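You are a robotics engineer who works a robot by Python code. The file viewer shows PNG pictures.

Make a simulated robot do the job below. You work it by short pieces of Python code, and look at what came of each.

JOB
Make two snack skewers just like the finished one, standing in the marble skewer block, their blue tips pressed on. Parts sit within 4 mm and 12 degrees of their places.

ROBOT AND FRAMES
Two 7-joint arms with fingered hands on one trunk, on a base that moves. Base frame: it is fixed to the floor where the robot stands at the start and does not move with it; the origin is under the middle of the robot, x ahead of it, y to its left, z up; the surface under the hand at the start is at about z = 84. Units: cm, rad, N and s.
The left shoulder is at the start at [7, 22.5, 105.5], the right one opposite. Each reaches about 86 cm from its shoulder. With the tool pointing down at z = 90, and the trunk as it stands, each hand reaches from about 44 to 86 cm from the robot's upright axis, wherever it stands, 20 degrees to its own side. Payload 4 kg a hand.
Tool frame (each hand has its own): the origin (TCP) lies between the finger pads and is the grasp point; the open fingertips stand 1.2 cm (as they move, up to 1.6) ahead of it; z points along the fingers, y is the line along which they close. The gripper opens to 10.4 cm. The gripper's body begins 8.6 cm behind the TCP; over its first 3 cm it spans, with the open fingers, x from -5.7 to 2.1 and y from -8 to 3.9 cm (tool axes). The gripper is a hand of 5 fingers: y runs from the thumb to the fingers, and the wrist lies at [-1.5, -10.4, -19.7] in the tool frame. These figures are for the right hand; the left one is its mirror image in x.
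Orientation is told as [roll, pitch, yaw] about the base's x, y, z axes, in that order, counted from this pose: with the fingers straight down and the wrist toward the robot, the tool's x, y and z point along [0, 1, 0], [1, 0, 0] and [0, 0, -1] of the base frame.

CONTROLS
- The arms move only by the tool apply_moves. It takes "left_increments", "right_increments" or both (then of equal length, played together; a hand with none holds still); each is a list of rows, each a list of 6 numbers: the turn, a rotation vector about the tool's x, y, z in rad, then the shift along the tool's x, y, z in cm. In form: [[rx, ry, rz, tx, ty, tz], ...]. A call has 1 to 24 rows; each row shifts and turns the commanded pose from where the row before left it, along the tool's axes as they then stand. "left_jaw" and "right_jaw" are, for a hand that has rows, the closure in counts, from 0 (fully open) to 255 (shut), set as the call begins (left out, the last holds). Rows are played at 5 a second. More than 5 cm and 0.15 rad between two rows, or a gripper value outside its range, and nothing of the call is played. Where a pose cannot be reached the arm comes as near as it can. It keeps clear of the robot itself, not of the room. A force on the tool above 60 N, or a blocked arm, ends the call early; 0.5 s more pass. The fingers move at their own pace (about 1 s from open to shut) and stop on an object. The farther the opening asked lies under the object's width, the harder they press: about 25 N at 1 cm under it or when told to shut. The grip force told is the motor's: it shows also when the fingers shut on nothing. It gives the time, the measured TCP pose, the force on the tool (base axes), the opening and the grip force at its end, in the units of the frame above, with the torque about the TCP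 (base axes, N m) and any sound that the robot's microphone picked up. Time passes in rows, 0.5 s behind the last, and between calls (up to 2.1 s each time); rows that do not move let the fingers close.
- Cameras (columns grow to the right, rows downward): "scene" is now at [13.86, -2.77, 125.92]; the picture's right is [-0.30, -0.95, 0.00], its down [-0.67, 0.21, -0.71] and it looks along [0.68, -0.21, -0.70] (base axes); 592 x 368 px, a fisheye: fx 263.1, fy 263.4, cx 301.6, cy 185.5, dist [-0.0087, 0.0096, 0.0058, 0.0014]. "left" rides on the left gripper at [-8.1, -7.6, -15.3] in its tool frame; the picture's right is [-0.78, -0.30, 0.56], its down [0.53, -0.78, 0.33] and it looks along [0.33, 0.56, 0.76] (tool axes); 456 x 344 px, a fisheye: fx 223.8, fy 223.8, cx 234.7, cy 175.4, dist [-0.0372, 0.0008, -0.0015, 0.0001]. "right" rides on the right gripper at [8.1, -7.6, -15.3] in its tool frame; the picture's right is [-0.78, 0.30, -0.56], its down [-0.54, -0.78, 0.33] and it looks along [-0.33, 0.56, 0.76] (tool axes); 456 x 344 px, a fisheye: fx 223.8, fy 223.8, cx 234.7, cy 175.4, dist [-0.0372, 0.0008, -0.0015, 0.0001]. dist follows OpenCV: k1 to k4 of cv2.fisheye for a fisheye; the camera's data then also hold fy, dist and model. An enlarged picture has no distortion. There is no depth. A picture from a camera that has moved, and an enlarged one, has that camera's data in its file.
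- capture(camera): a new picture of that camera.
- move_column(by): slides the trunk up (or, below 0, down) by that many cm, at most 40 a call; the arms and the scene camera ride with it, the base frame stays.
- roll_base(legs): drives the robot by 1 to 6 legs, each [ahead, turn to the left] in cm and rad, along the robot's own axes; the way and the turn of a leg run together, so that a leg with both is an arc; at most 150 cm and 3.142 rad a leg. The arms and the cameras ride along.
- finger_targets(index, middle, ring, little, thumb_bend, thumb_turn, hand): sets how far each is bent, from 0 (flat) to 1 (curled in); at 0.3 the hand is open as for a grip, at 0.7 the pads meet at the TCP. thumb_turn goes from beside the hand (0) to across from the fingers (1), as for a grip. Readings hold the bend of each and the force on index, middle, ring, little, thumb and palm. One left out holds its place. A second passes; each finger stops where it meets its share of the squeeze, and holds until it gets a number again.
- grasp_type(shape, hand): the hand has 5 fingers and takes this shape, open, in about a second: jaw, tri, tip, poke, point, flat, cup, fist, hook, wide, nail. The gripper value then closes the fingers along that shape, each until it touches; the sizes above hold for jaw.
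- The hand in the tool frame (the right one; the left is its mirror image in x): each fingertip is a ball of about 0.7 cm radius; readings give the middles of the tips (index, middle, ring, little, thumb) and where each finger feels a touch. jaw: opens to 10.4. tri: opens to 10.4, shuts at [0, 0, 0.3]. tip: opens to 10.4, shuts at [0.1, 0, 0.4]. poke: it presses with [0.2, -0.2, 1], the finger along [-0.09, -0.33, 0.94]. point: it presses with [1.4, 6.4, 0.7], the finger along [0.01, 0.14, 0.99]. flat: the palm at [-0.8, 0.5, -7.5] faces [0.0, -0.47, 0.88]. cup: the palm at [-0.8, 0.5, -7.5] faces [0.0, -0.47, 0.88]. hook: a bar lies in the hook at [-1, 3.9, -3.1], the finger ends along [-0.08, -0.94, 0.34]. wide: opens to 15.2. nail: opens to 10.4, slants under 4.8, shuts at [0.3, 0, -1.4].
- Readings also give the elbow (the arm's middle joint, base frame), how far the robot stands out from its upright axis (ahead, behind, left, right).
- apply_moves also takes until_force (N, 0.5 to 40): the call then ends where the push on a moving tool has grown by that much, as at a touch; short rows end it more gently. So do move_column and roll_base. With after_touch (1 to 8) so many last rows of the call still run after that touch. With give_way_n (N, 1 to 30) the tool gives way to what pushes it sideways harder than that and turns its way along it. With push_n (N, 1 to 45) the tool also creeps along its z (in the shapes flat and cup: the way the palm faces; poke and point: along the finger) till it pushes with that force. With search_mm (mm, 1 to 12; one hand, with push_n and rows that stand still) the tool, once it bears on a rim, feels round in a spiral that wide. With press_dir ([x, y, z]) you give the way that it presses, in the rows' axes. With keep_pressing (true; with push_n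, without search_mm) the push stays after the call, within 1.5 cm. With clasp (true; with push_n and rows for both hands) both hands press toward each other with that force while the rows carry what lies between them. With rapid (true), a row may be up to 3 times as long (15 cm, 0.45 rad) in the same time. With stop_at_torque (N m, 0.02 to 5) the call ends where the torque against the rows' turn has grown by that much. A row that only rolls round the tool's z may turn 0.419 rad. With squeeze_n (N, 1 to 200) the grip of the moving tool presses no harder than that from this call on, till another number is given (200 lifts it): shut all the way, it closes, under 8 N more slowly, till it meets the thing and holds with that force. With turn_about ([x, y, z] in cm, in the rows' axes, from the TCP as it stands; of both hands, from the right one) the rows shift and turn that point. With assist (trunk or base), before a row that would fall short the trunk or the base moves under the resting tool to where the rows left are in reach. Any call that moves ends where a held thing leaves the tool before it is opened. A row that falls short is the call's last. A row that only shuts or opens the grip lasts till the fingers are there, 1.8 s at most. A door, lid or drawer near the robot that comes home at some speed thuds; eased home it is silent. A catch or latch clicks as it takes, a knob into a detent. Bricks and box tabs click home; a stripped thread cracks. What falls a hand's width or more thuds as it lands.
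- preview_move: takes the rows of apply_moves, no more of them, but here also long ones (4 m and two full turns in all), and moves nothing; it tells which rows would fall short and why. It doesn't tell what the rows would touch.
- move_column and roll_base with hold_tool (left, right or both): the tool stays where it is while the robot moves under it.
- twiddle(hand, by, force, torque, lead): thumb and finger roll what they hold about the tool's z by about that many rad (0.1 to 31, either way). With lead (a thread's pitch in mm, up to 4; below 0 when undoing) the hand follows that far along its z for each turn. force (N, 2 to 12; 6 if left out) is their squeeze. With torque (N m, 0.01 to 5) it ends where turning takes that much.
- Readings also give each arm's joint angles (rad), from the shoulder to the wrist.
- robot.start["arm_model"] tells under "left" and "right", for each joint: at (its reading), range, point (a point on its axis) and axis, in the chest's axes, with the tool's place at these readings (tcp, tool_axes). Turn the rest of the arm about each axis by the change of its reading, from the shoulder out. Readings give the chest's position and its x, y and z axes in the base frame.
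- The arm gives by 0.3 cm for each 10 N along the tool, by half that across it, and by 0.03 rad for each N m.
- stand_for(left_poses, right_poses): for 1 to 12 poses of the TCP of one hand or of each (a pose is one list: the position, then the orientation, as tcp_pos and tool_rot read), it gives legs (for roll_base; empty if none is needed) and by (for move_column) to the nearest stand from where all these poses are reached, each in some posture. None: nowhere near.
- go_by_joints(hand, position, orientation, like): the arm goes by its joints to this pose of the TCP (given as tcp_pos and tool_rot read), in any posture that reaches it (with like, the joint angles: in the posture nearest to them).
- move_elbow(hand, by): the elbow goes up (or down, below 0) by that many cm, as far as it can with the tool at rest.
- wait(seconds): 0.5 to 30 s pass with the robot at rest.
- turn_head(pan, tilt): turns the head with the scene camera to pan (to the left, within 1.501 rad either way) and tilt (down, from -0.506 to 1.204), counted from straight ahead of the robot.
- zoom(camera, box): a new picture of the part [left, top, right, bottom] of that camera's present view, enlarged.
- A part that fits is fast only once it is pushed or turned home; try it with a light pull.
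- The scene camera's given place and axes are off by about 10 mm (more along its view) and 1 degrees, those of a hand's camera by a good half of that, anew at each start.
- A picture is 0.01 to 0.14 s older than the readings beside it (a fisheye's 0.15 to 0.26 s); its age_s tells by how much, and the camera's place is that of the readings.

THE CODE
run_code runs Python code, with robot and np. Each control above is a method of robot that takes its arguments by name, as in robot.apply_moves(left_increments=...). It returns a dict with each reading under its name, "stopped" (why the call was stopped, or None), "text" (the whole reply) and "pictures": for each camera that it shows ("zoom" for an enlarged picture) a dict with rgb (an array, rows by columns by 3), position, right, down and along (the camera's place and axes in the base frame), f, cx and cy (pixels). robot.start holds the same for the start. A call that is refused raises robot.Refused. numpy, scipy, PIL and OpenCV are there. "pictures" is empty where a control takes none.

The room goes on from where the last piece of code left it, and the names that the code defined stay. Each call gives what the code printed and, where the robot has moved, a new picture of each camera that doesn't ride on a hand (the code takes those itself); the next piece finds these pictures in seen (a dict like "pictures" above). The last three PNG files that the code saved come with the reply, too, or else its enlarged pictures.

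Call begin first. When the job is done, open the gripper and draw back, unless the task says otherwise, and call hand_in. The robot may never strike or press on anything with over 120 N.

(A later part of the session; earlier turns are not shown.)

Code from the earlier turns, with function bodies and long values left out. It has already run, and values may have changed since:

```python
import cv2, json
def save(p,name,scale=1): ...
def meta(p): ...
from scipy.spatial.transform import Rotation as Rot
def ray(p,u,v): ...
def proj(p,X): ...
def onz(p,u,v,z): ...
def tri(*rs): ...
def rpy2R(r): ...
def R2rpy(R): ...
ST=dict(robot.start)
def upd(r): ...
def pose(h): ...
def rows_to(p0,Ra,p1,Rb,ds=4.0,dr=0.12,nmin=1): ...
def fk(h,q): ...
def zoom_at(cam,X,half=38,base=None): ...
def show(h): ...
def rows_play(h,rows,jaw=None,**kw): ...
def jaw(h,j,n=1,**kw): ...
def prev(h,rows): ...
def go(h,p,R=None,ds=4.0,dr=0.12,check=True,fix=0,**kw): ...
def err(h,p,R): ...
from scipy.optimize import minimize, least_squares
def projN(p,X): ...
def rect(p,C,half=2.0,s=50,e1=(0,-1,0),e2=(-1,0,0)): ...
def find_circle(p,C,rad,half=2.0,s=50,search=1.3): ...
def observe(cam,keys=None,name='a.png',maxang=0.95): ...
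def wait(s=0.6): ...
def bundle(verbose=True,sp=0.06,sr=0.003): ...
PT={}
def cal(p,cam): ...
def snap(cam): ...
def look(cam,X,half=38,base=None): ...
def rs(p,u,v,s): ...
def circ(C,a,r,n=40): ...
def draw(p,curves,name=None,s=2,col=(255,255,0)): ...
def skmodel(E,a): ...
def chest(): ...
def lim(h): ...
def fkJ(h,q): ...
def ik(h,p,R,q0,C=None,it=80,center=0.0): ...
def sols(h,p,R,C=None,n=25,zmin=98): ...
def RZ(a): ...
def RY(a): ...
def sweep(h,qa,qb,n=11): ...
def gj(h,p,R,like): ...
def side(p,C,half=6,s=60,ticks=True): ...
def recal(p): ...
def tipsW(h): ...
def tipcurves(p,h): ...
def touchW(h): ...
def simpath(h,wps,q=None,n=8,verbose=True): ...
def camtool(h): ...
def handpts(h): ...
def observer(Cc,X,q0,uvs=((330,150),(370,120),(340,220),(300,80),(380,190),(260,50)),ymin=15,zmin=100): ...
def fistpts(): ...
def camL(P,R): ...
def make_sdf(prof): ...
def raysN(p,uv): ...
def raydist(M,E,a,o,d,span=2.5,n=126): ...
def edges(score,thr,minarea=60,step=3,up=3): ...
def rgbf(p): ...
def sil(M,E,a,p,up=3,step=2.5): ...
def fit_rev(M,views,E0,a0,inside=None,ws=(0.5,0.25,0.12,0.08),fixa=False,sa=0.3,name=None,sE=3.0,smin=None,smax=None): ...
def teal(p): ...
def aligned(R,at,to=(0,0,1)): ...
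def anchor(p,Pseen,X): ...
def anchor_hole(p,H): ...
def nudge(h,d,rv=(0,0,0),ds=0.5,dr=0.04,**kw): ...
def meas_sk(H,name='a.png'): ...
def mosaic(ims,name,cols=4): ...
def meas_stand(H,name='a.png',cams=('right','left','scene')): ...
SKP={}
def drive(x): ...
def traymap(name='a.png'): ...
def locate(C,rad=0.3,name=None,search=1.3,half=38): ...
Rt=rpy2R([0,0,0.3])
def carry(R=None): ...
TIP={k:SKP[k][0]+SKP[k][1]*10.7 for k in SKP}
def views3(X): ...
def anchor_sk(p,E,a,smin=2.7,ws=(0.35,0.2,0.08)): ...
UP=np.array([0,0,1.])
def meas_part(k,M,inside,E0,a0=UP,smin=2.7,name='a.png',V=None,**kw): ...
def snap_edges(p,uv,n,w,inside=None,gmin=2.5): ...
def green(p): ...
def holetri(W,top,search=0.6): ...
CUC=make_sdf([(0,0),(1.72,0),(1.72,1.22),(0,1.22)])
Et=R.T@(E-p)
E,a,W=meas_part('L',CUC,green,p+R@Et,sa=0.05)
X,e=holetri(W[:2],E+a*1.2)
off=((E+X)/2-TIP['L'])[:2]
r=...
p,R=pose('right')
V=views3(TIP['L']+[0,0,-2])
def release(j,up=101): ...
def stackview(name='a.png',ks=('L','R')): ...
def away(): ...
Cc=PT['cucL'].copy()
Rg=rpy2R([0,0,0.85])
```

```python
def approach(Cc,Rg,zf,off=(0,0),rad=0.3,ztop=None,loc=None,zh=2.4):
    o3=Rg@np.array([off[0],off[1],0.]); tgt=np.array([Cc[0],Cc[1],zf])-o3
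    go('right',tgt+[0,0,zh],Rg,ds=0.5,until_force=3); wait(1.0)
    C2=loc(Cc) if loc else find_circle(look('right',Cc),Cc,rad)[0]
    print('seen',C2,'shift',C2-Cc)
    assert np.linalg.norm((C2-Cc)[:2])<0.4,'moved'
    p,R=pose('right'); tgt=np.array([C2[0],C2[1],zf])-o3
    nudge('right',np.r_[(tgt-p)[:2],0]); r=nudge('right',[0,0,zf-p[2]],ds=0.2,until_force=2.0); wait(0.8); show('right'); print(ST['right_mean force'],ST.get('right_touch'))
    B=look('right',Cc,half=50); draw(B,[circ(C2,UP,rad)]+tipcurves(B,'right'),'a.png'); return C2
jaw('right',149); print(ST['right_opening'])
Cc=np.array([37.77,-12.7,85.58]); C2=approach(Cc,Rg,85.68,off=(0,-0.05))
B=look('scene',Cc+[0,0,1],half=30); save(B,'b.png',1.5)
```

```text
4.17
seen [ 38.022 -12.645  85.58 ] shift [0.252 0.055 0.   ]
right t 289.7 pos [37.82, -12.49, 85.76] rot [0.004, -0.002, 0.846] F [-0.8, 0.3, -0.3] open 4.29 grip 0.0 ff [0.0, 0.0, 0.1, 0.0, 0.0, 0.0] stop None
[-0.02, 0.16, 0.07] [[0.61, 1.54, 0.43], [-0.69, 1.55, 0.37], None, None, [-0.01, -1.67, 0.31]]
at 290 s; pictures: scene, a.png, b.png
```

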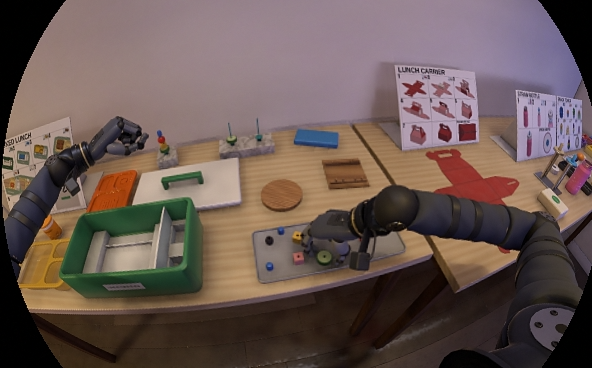

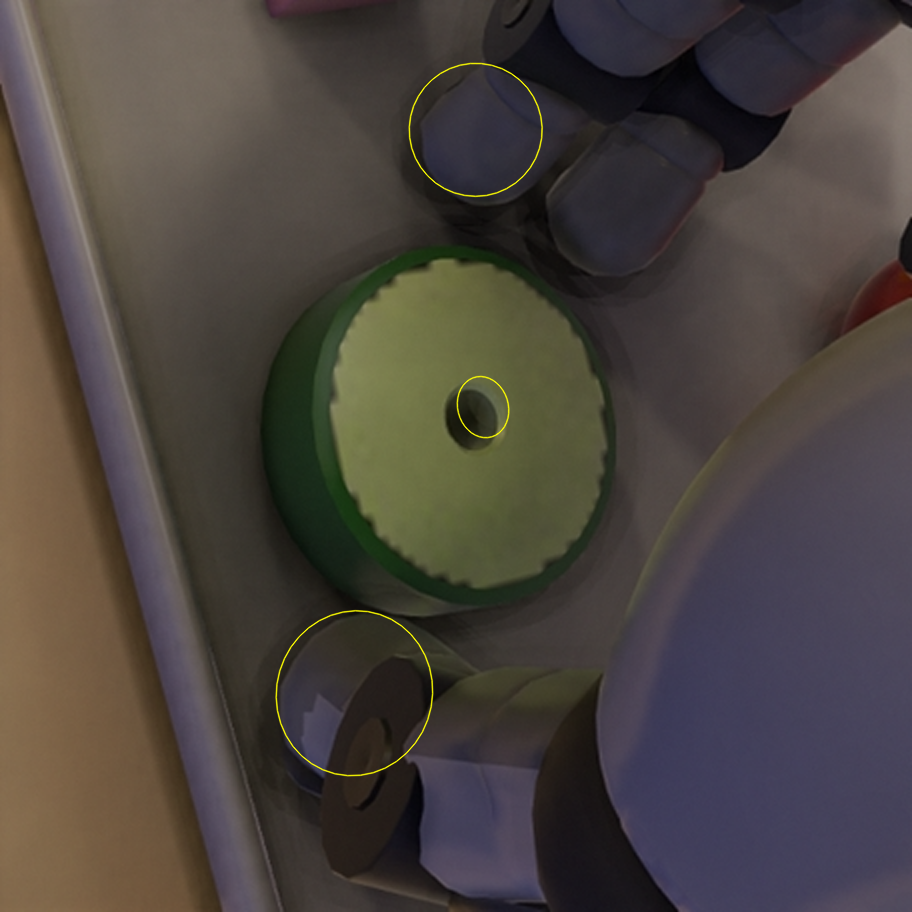

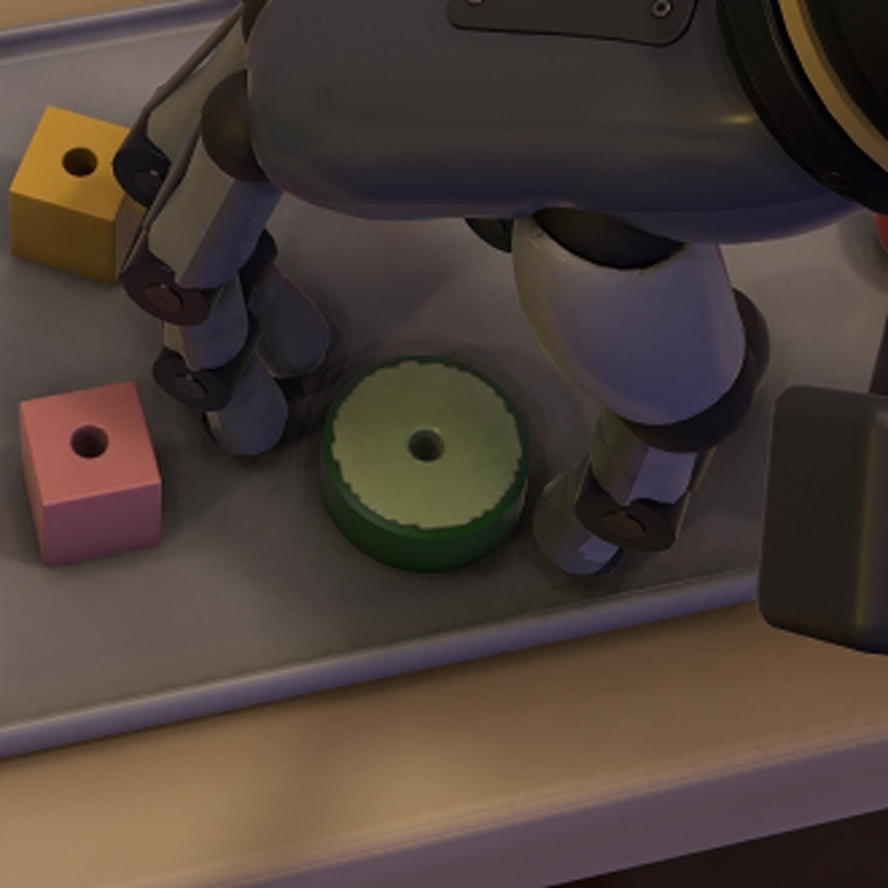

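```python
def upd(r):
    for k in('left_touch','right_touch'): ST[k]=None
    for k,v in r.items():
        if k!='pictures': ST[k]=v
    return r
def grab(sq=7):
    r=jaw('right',255,n=5,squeeze_n=sq); wait(0.6); show('right'); print(ST['right_touch'])
    nudge('right',[0,0,2.5],ds=0.5); wait(0.6); show('right'); print(ST['right_fingertips'],ST['right_touch'])
    assert ST['right_finger forces'][4]>1.5 and ST['right_opening']>0.6
nudge('right',[0,0,-0.08]); grab()
carry()
go('right',TIP['R']+[-4,-2,5],Rt,ds=3); go('right',TIP['R']+[0.1,0,2.4],Rt,ds=1.5); wait(1.2); show('right')
p,R=pose('right'); E,a,W=meas_part('R',CUC,green,p+R@np.array([0,-0.15,1.25]),sa=0.05); X,e=holetri(W[:2],E+a*1.2); print('hole top - tip',X-TIP['R'],e)
```

```text
right t 292.5 pos [37.83, -12.5, 85.76] rot [0.004, -0.002, 0.846] F [0.1, -0.1, 0.2] open 2.9 grip 6.8 ff [3.0, 3.0, 0.0, 0.1, 5.6, 0.0] stop None
[[0.59, 1.63, 0.47], [-0.55, 1.6, 0.36], None, None, [-0.02, -1.68, 0.29]]
right t 294.6 pos [38.04, -12.62, 88.2] rot [0.004, -0.002, 0.846] F [1.4, 0.6, 0.7] open 2.86 grip 7.7 ff [3.2, 3.1, 0.1, 0.0, 6.1, 0.0] stop None
[[0.84, 2.03, 0.4], [-0.88, 2.08, 0.27], [-2.51, -0.52, -6.45], [-3.67, -0.59, -7.02], [-0.07, -2.28, 0.32]] [[0.74, 1.59, 0.34], [-0.6, 1.62, 0.39], None, None, [0.05, -1.74, 0.28]]
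drive None [12.04, -0.33, -0.003] [11.93, -0.05, 113.73]
right t 299.7 pos [73.84, -9.9, 102.99] rot [-0.004, -0.002, 0.302] F [-0.3, 0.0, -0.6] open 2.86 grip 7.4 ff [3.5, 3.3, 0.1, 0.0, 5.9, 0.0] stop None
right t 303.3 pos [83.55, -2.9, 98.31] rot [0.003, 0.001, 0.293] F [0.4, -0.3, -0.3] open 2.84 grip 7.1 ff [3.2, 3.3, 0.1, 0.0, 5.9, 0.0] stop None
  anchor right [-0.024 -0.093] 95
  anchor left [0.079 0.212] 156
  anchor scene [0.023 0.029] 187
part bottom - tip [-0.038  0.016  1.361] axis [ 0.076 -0.024  0.997] [(141, 203, 0.01), (58, 81, -0.004), (67, 75, 0.001)]
  hole right [-0.078  0.046  0.   ] 0.29 0.99
  hole left [-0.03  -0.007  0.   ] 0.22 0.86
hole top - tip [-0.025  0.042  2.574] [0.01, 0.01]
at 303 s; pictures: scene, a.png
```

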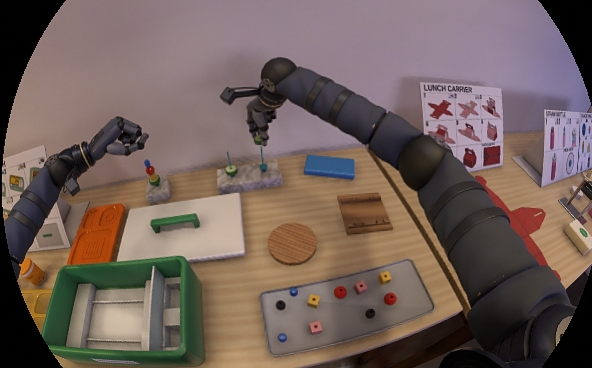

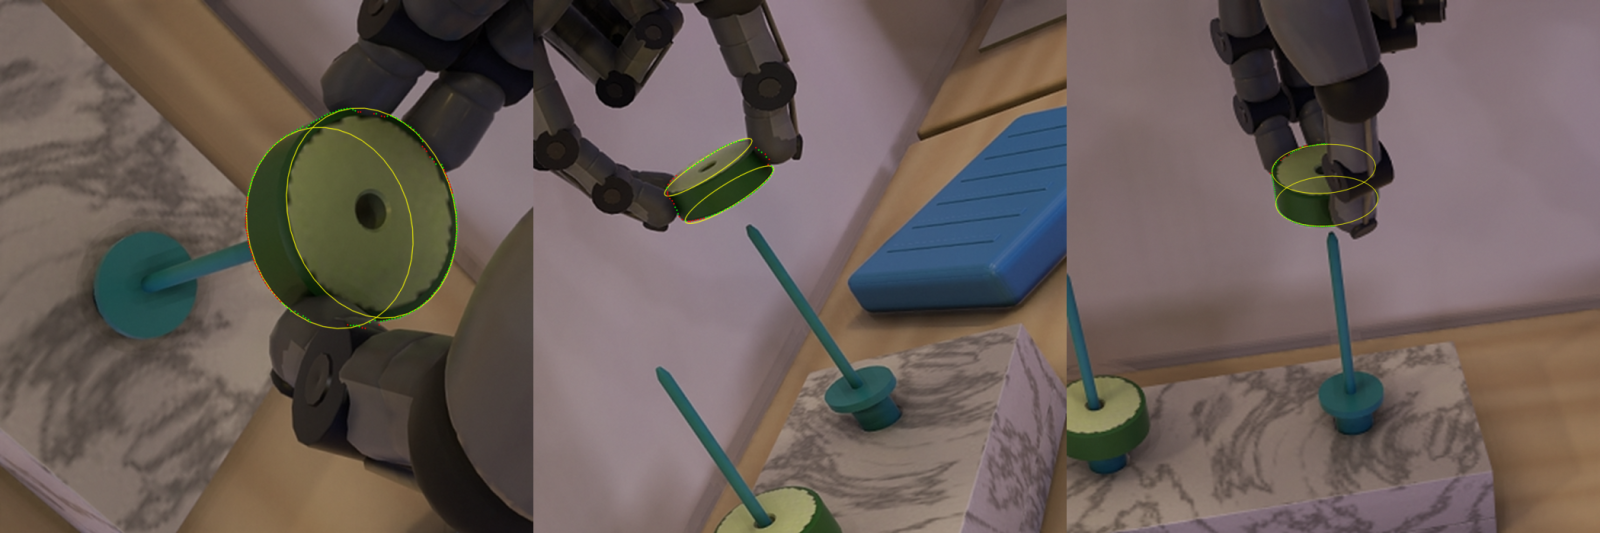

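```python
Et=R.T@(E-p)
def pics3(X,name='b.png'):
    V=views3(X); mosaic([cv2.resize(np.asarray(v['rgb']).astype(np.uint8),(600,600)) for v in V],name,3); return V
nudge('right',[0.03,-0.03,-1.0],ds=0.4)
r=nudge('right',[0,0,-2.2],ds=0.15,until_force=2.0); wait(0.8); show('right'); print(ST['right_mean force'],ST['right_touch'])
V=pics3(TIP['R'])
```

```text
right t 308.6 pos [83.58, -2.89, 95.01] rot [0.003, 0.001, 0.293] F [0.4, 0.6, -0.9] open 2.85 grip 6.9 ff [3.4, 2.3, 0.0, 0.1, 5.6, 0.0] stop None
[0.05, -0.14, -0.36] [[0.7, 1.6, 0.37], [-0.57, 1.66, 0.35], None, None, [-0.01, -1.8, 0.29]]
at 309 s; pictures: scene, b.png
```

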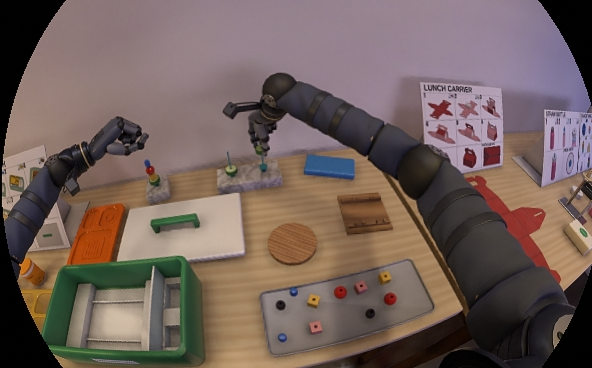

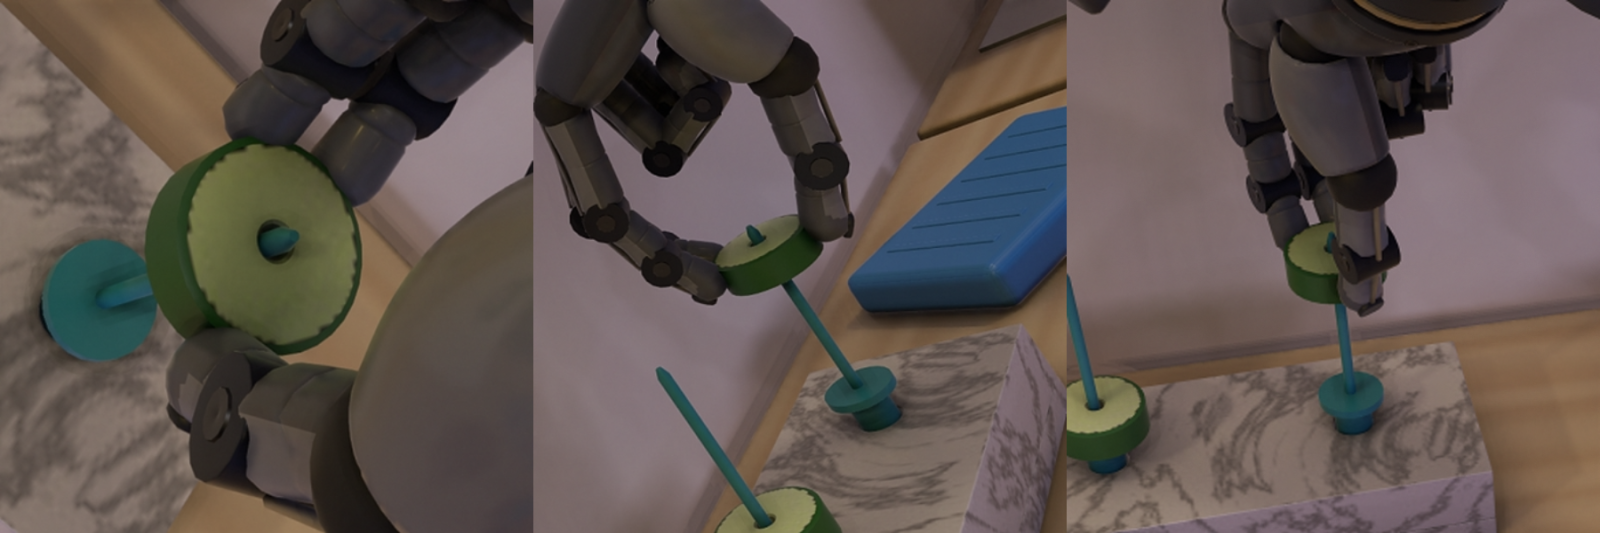

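```python
def slide(k,depth):
    p,R=pose('right'); rem=(p+R@Et-TIP[k])[2]+depth; print('remaining',rem)
    r=nudge('right',[0,0,-(rem-0.4)],ds=0.3,until_force=2.5)
    if not r['stopped']: r=nudge('right',[0,0,-0.45],ds=0.1,until_force=2.0)
    wait(0.6); show('right'); p,R=pose('right'); d=p+R@Et-TIP[k]; print(ST['right_mean force'],'bottom - tip',d); return d[2]+depth
left=slide('R',7.0); assert left<0.4
release(135); away(); stackview()
drive(-4)
upd(robot.grasp_type(shape='tip',hand='right')); jaw('right',172); print(ST['right_opening'],ST['right_fingertips'])
Cc=PT['chR'].copy(); Cc[2]=86.4; Rg=rpy2R([0,0,np.pi/2+0.03])
go('right',[46,-20,97],Rg,ds=3); go('right',[Cc[0],Cc[1],91],Rg,ds=1.5); wait(1.0); show('right'); print(ST['right_joint angles'],ST['right_elbow'])
o=locate(Cc,name='b.png')
```

```text
remaining 5.06075164719374
right t 314.0 pos [83.7, -2.78, 89.94] rot [0.003, 0.001, 0.293] F [-0.2, -0.5, 0.0] open 2.84 grip 6.9 ff [3.4, 2.7, 0.1, 0.1, 5.9, 0.0] stop None
[-0.22, -0.13, 0.05] bottom - tip [ 0.112  0.136 -7.009]
right t 315.7 pos [83.7, -2.79, 89.96] rot [0.003, 0.001, 0.293] F [-0.5, 0.6, -0.5] open 4.84 grip 0.0 ff [0.0, 0.1, 0.1, 0.1, 0.1, 0.0] stop None
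drive None [-3.65, -0.36, -0.006] [-3.59, 0.0, 113.62]
3.41 [[-0.04, 2.45, 0.4], [-0.98, -0.38, -4.66], [-2.56, -0.7, -5.62], [-3.71, -0.77, -6.22], [-0.03, -2.63, 0.33]]
right t 332.7 pos [45.44, -23.71, 91.19] rot [0.0, 0.005, 1.604] F [-0.3, 0.0, 0.6] open 3.41 grip 0.0 ff [0.0, 0.1, 0.1, 0.0, 0.0, 0.0] stop None
[1.052, 0.981, -0.939, 1.677, 1.85, -1.436, -1.007] [20.73, -48.97, 105.16]
[(array([ 45.296, -23.79 ,  86.4  ]), 0.99, 0.31), (array([ 45.45 , -23.894,  86.4  ]), 0.99, 0.3)]
at 333 s; pictures: scene, a.png, b.png
```

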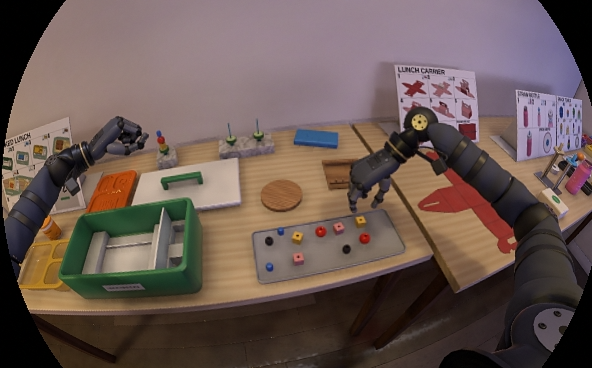

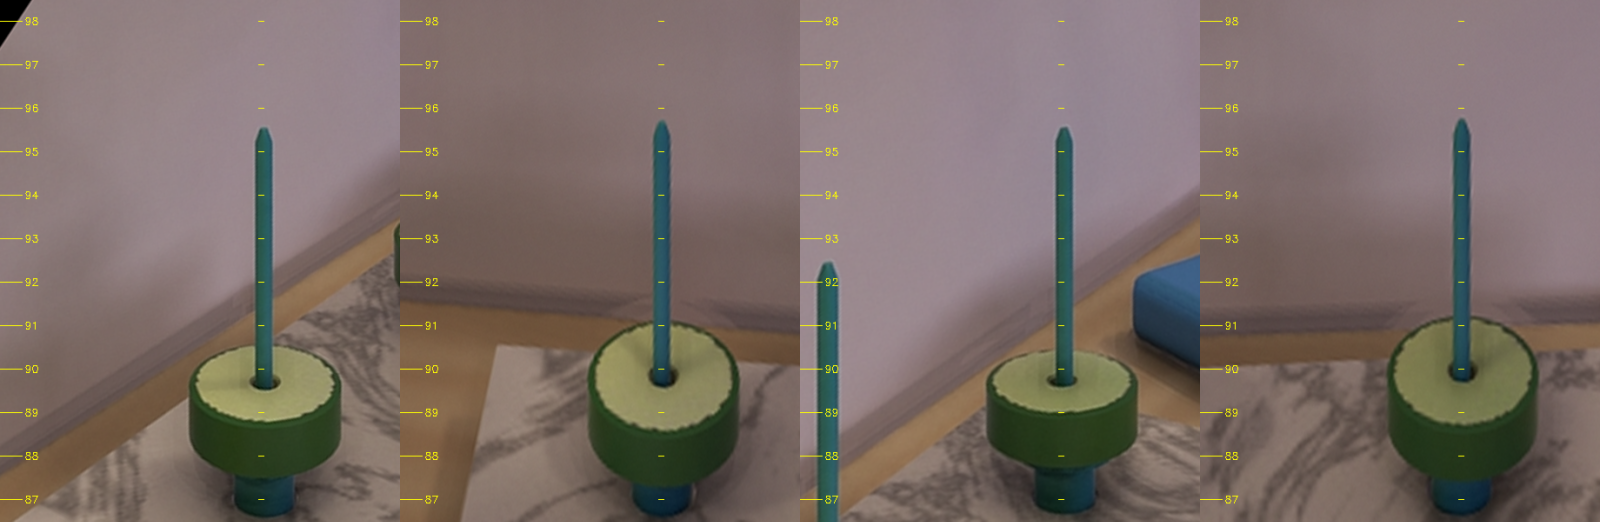

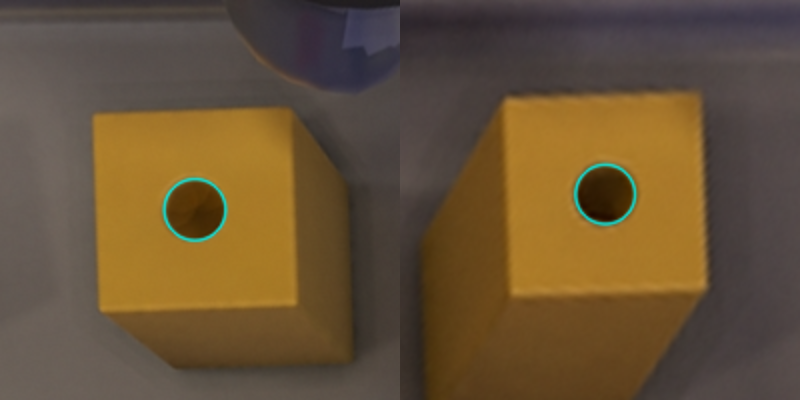

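```python
Cc=np.array([45.38,-23.83,86.42]); C2=approach(Cc,Rg,86.0,off=(0.42,-0.12),zh=2.6)
assert not ST['stopped']
grab(7)
p,R=pose('right'); B=look('right',p,half=45); save(B,'b.png',2)
```

```text
seen [ 45.407 -23.786  86.42 ] shift [0.027 0.044 0.   ]
right t 339.4 pos [45.72, -23.52, 86.12] rot [0.003, 0.001, 1.602] F [-0.2, -0.5, 0.0] open 3.41 grip 0.1 ff [0.0, 0.0, 0.0, 0.0, 0.0, 0.1] stop None
[0.0, 0.17, 0.08] None
right t 342.1 pos [45.72, -23.52, 86.12] rot [0.003, 0.001, 1.602] F [-0.7, 0.0, -0.2] open 1.51 grip 6.9 ff [7.1, 0.0, 0.1, 0.0, 7.1, 0.0] stop None
[[-0.03, 0.92, 0.39], None, None, None, [0.0, -1.06, 0.29]]
right t 344.2 pos [45.76, -23.62, 88.59] rot [0.003, 0.001, 1.602] F [-0.2, -0.9, -0.1] open 1.51 grip 7.4 ff [7.1, 0.0, 0.0, 0.0, 7.1, 0.1] stop None
[[0.1, 1.29, 0.41], [-0.73, -0.28, -5.91], [-2.55, -0.41, -6.54], [-3.65, -0.38, -7.16], [0.06, -1.73, 0.25]] [[-0.07, 0.89, 0.38], None, None, None, [-0.03, -1.03, 0.3]]
at 344 s; pictures: scene, a.png, b.png
```

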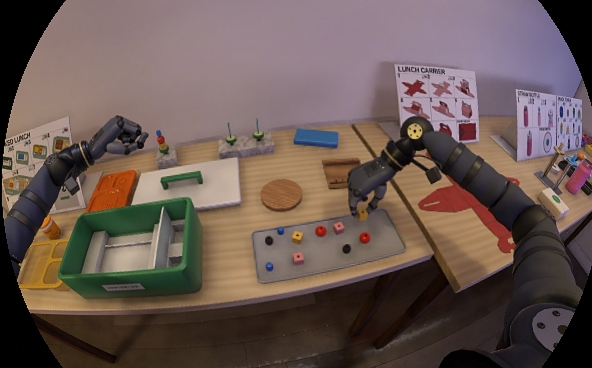

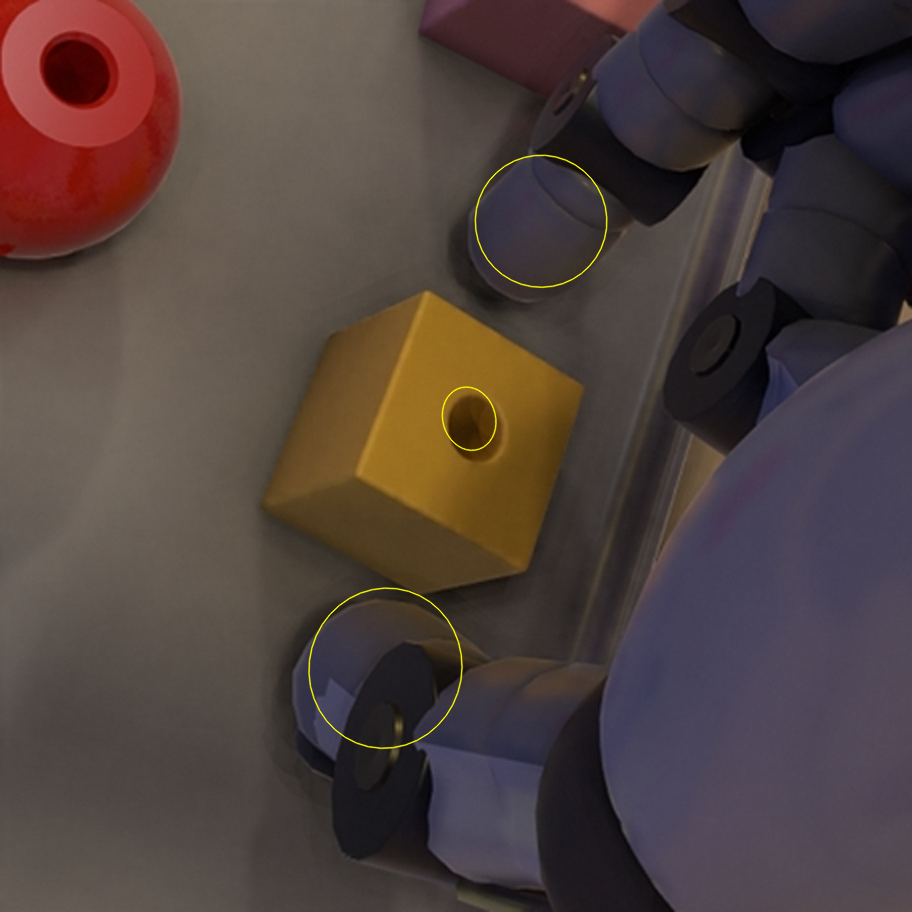

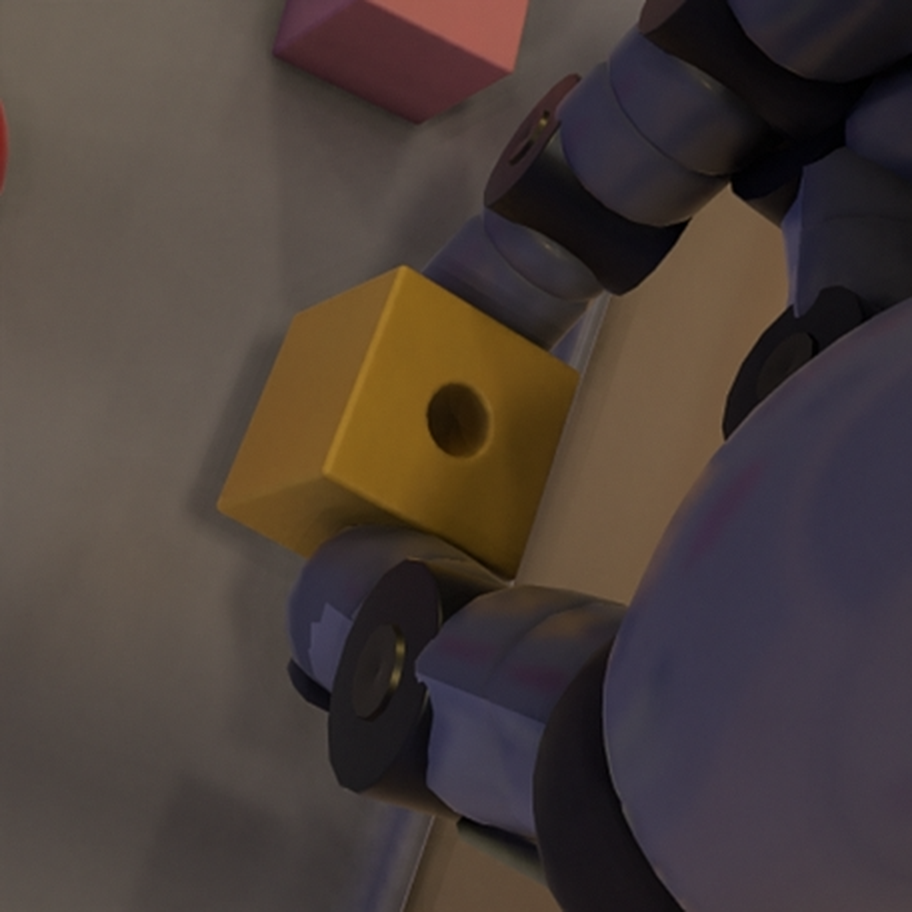

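```python
def yellow(p):
    r,g,b=rgbf(p).transpose(2,0,1); return np.minimum((g-b)/(g+b+8)-0.33,(r-g)/(g+r+8)-0.06)
CORN=np.array([[x,y,z] for x in(-1,1) for y in(-1,1) for z in(-1,1)],float)
CED=[(i,j) for i in range(8) for j in range(i) if np.abs(CORN[i]-CORN[j]).sum()==2]
def fit_cube(views,C0,R0_,ws=(0.4,0.2,0.1,0.07),name='a.png',h=0.99):
    x=np.zeros(6); un=lambda x:(C0+x[:3],Rot.from_rotvec(x[3:]).as_matrix()@R0_)
    for w in ws:
        C,R=un(x); data=[]
        for p in views:
            uv=projN(p,CORN*h@R.T+C); hull=cv2.convexHull(uv.astype(np.float32),returnPoints=False)[:,0]; sc=p['f']/((C-p['position'])@p['along'])
            for i,j in zip(hull,np.roll(hull,-1)):
                L=np.linalg.norm(uv[j]-uv[i]); t=np.linspace(0.12,0.88,max(2,int(L/3))); pts=uv[i]+t[:,None]*(uv[j]-uv[i]); n=np.array([uv[j,1]-uv[i,1],uv[i,0]-uv[j,0]])/L
                e=snap_edges(p,pts,np.tile(n,(len(t),1)),max(2.5,w*sc),yellow)
                if len(e): data.append((p,i,j,e,sc))
        def res(x):
            C,R=un(x); out=[]; X=CORN*h@R.T+C
            for p,i,j,e,sc in data:
                a,b=projN(p,X[[i,j]]); n=np.array([b[1]-a[1],a[0]-b[0]]); out.append((e-a)@n/np.linalg.norm(n)/sc)
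            return np.concatenate(out+[x[:3]*0.02/2,x[3:]*0.02/0.2])
        x=least_squares(res,x,loss='cauchy',f_scale=max(0.02,w/3)).x
    C,R=un(x); X=CORN*h@R.T+C; ims=[]
    for p in views:
        im=draw(p,[X[[i,j]] for i,j in CED]+[circ(C+R[:,2],R[:,2],0.3)],s=2)
        for pp,i,j,e,sc in data:
            if pp is p:
                for u,v in e: cv2.circle(im,(int((u+.5)*2),int((v+.5)*2)),1,(0,255,0),-1)
        ims.append(cv2.resize(im,(700,700),interpolation=cv2.INTER_AREA))
    mosaic(ims,name,len(ims)); rr=res(x)[:-6]; print('  cube fit',(np.abs(rr)<0.04).sum(),len(rr),np.median(rr)); return C,R
def meas_cheese(k,C0,R0_,name='a.png'):
    W=[]
    for v in views3(TIP[k]+[0,0,0.7]):
        q,x,n=anchor_sk(v,*SKP[k],smin=5.6); W.append(q); print('  anchor',v['cam'],x,n)
    C,Rc=fit_cube(W,C0,R0_,name=name); E=C-Rc[:,2]; print('bottom - tip',E-TIP[k],'axis',Rc[:,2],'yaw',np.degrees(np.arctan2(Rc[1,0],Rc[0,0]))); return C,Rc,W
Rc_=rpy2R([0,0,0.54]); carry(Rc_)
k='L'; Ct=np.array([0.4,-0.1,0.7])
go('right',TIP[k]+[-5,-2,6],Rc_,ds=3); go('right',TIP[k]+[0,0,2.2]-Rc_@Ct,Rc_,ds=1.5); wait(1.2); show('right'); print(ST['right_joint angles'])
p,R=pose('right'); C,Rc,W=meas_cheese(k,p+R@Ct,RZ(0.54)); X,e=holetri(W[:1]+W[1:2],C+Rc[:,2]); print('hole top - tip',X-TIP[k],e)
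```

```text
drive None [11.88, 0.19, -0.001] [11.82, -0.05, 113.53]
right t 349.7 pos [73.71, -10.04, 102.92] rot [-0.003, -0.003, 0.543] F [0.4, 0.2, 0.2] open 1.56 grip 7.1 ff [6.7, 0.0, 0.1, 0.0, 6.8, 0.1] stop None
right t 353.8 pos [83.23, 5.92, 98.6] rot [-0.001, 0.001, 0.534] F [0.6, -0.4, 0.1] open 1.57 grip 6.6 ff [6.7, 0.1, 0.1, 0.1, 6.6, 0.1] stop None
[1.499, -0.009, -1.197, 0.806, 1.103, -1.157, 0.246]
  anchor right [-0.023 -0.091] 51
  anchor left [0.094 0.018] 106
  anchor scene [0.025 0.002] 116
  cube fit 208 241 -0.004749880323858526
bottom - tip [-0.264 -0.201  1.354] axis [0.027 0.034 0.999] yaw 29.266163031177964
  hole right [-0.053 -0.005  0.   ] 0.31 0.99
  hole left [-0.004  0.072  0.   ] 0.28 0.9
hole top - tip [-0.202 -0.13   3.317] [0.037, 0.037]
at 354 s; pictures: scene, a.png
```

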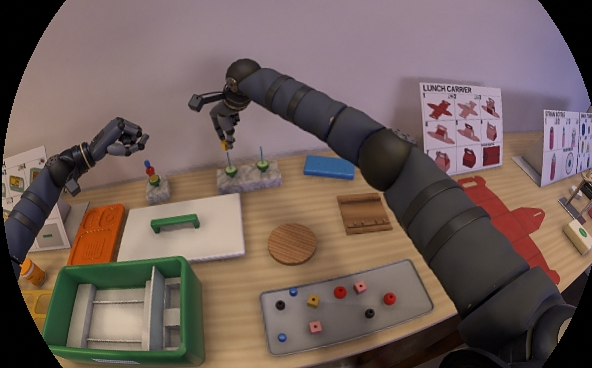

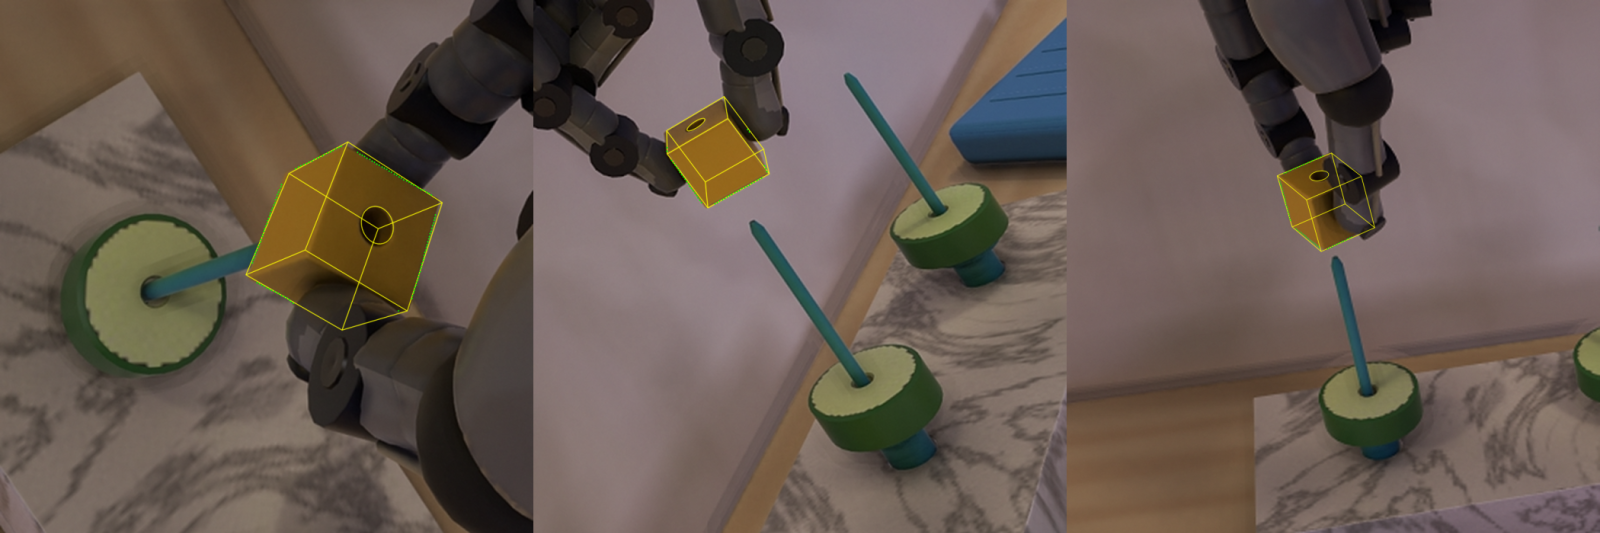

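```python
def correct(k,E,a,h,dyaw=0.0,gain=1.0):
    p,R=pose('right'); rv=np.cross(a,UP)*gain+UP*dyaw; Q=Rot.from_rotvec(rv).as_matrix()
    p2=TIP[k]+[0,0,h]-Q@(E-p); nudge('right',p2-p,rv,ds=0.4,dr=0.02); wait(1.0)
Ct=R.T@(C-p); Rct=R.T@Rc
correct(k,C-Rc[:,2],Rc[:,2],0.6,dyaw=0.02)
p,R=pose('right'); C,Rc,W=meas_cheese(k,p+R@Ct,R@Rct); X,e=holetri(W[:2],C+Rc[:,2]); print('hole top - tip',X-TIP[k],e); print('in hand',R.T@(C-p))
```

```text
anchor right [ 0.044 -0.022] 49
  anchor left [0.09  0.025] 106
  anchor scene [0.025 0.133] 111
  cube fit 211 253 -0.0012563861189606672
bottom - tip [0.181 0.062 0.589] axis [-0.016 -0.035  0.999] yaw 32.02244893021951
  hole right [-0.005  0.018  0.   ] 0.31 0.99
  hole left [-0.253  0.277  0.   ] 0.27 0.88
hole top - tip [ 0.174 -0.02   2.48 ] [0.039, 0.039]
in hand [ 0.309 -0.187  0.483]
at 356 s; pictures: scene, a.png
```

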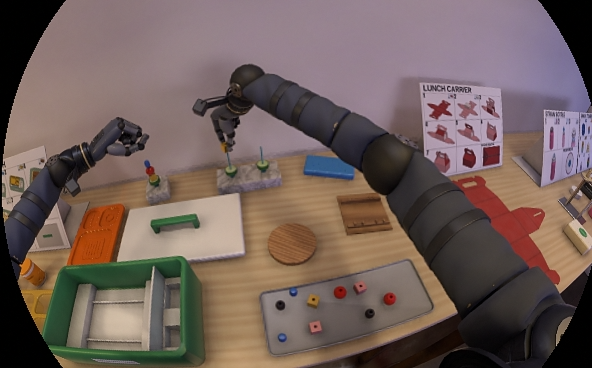

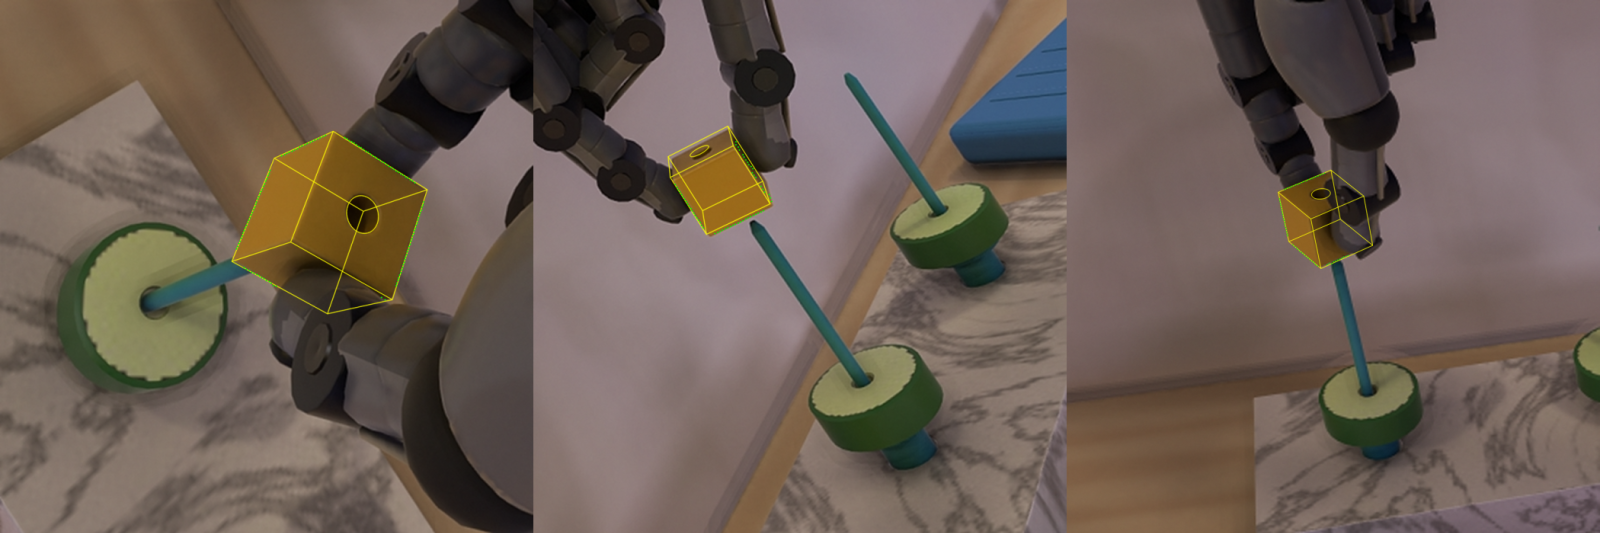

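```python
def lateral(k,W,centres):
    A=[];b=[]
    for w,Cw in zip(W,centres):
        P=np.array([TIP[k][0],TIP[k][1],Cw[2]]); n=P-w['position']; e1=np.cross(n,UP); e1/=np.linalg.norm(e1)
        d=Cw-w['position']; nh=np.array([n[0],n[1],0]); Ch=w['position']+d*(nh@nh)/(d@nh)
        A.append(e1[:2]); b.append((Ch-P)@e1)
    A=np.array(A);b=np.array(b); wt=np.array([0.6,1,1])[:len(b)]
    x=np.linalg.lstsq(A*wt[:,None],b*wt,rcond=None)[0]; print('  lateral',b,'->',x,'res',A@x-b); return x
def cube_single(p,C,R,h=0.99):
    n_=C-p['position']; n_/=np.linalg.norm(n_); e1=np.cross(n_,UP); e1/=np.linalg.norm(e1); e2=np.cross(n_,e1); x=np.zeros(2)
    for w in(0.2,0.1,0.07):
        uv=projN(p,CORN*h@R.T+C+x[0]*e1+x[1]*e2); hull=cv2.convexHull(uv.astype(np.float32),returnPoints=False)[:,0]; sc=p['f']/((C-p['position'])@p['along']); data=[]
        for i,j in zip(hull,np.roll(hull,-1)):
            L=np.linalg.norm(uv[j]-uv[i]); t=np.linspace(0.12,0.88,max(2,int(L/3))); pts=uv[i]+t[:,None]*(uv[j]-uv[i]); n=np.array([uv[j,1]-uv[i,1],uv[i,0]-uv[j,0]])/L
            e=snap_edges(p,pts,np.tile(n,(len(t),1)),max(2.5,w*sc),yellow)
            if len(e): data.append((i,j,e))
        def res(x):
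            X=CORN*h@R.T+C+x[0]*e1+x[1]*e2; out=[]
            for i,j,e in data:
                a,b=projN(p,X[[i,j]]); n=np.array([b[1]-a[1],a[0]-b[0]]); out.append((e-a)@n/np.linalg.norm(n)/sc)
            return np.concatenate(out+[x*0.05])
        x=least_squares(res,x,loss='cauchy',f_scale=0.03).x
    return C+x[0]*e1+x[1]*e2
def hole_pt(w,top): return find_circle(w,top,0.3,search=0.6)[0]
off=lateral(k,W,[cube_single(w,C,Rc) for w in W])
off2=lateral(k,W,[hole_pt(w,C+Rc[:,2]) for w in W])
mosaic([side(w,np.array([TIP[k][0],TIP[k][1],96.2]),half=2.5,s=100) for w in W],'a.png',3)
```

```text
lateral [-0.058 -0.135 -0.012] -> [0.148 0.031] res [-0.004  0.001  0.001]
  lateral [-0.039 -0.088 -0.081] -> [0.044 0.076] res [-0.045  0.006  0.012]
at 356 s; pictures: a.png
```

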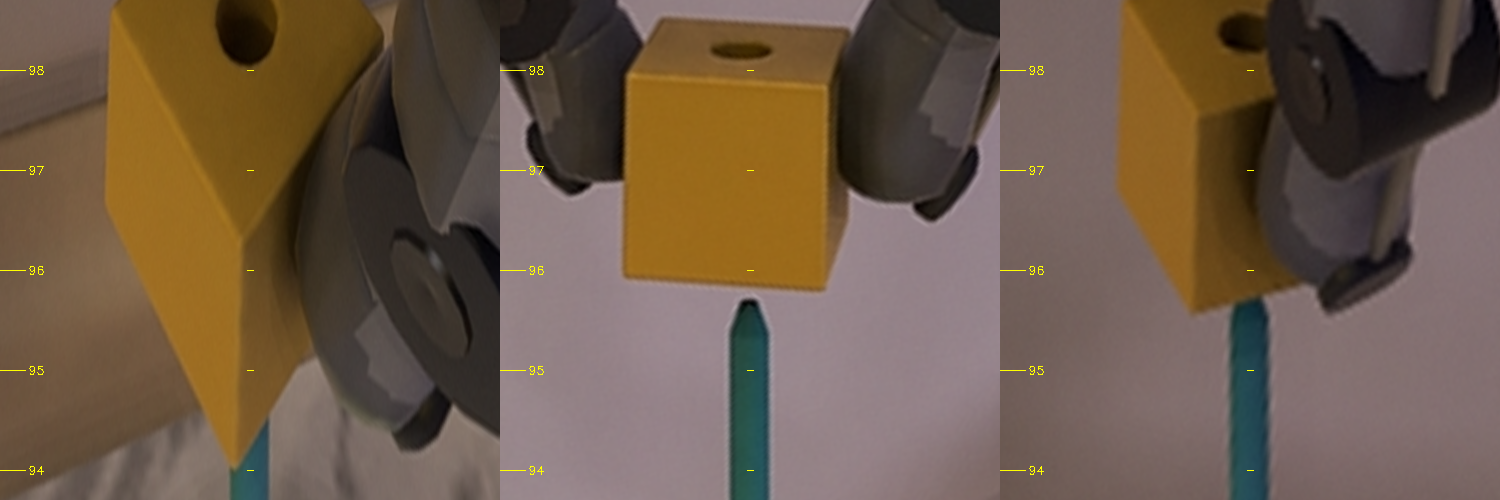

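```python
p,R=pose('right'); Et=R.T@(C-Rc[:,2]-p); Et+=R.T@np.array([0,0,-0.08])
nudge('right',[-0.14,-0.04,0]); r=nudge('right',[0,0,-3.0],ds=0.15,until_force=2.0); wait(0.8); show('right'); print(ST['right_mean force'],ST['right_touch'])
V=pics3(TIP[k])
```

```text
right t 361.4 pos [83.41, 6.05, 94.66] rot [0.015, -0.035, 0.555] F [-0.4, 0.3, 1.1] open 1.57 grip 7.1 ff [6.9, 0.1, 0.0, 0.0, 7.0, 0.0] stop None
[0.21, -0.06, -0.03] [[0.08, 0.83, 0.38], None, None, None, [0.06, -1.09, 0.3]]
at 361 s; pictures: scene, b.png
```

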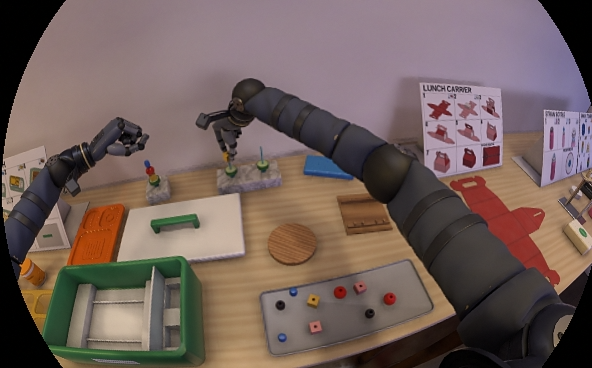

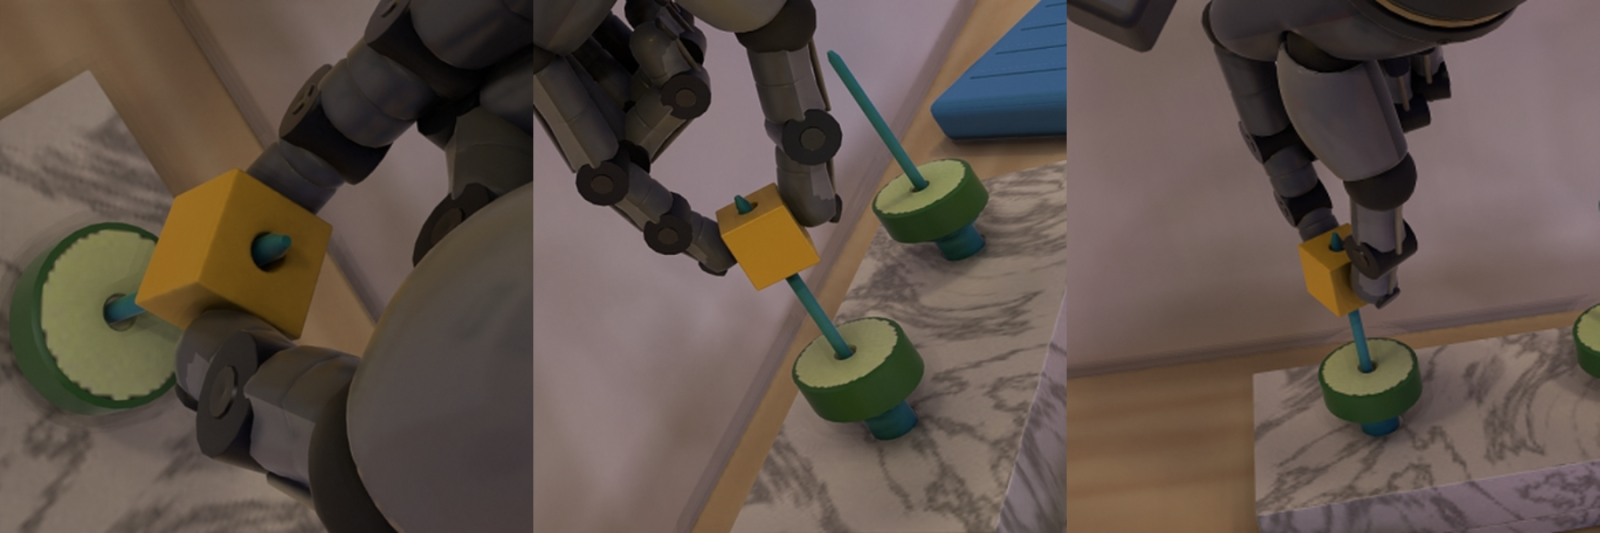

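```python
print(pose('right')[1].T@UP)
left=slide(k,5.8); print(left,ST['right_touch'])
V=pics3(TIP[k]+[0,0,-1.5])
```

```text
[ 0.015  0.035 -0.999]
remaining 3.209319746559447
right t 365.9 pos [83.32, 6.02, 91.46] rot [0.015, -0.035, 0.555] F [0.2, 0.4, 0.0] open 1.57 grip 7.2 ff [6.9, 0.0, 0.0, 0.0, 7.0, 0.1] stop None
[0.04, 0.25, -0.36] bottom - tip [-0.059  0.032 -5.791]
0.00931974655944412 [[0.07, 0.89, 0.38], None, None, None, [0.13, -1.06, 0.28]]
at 366 s; pictures: scene, b.png
```

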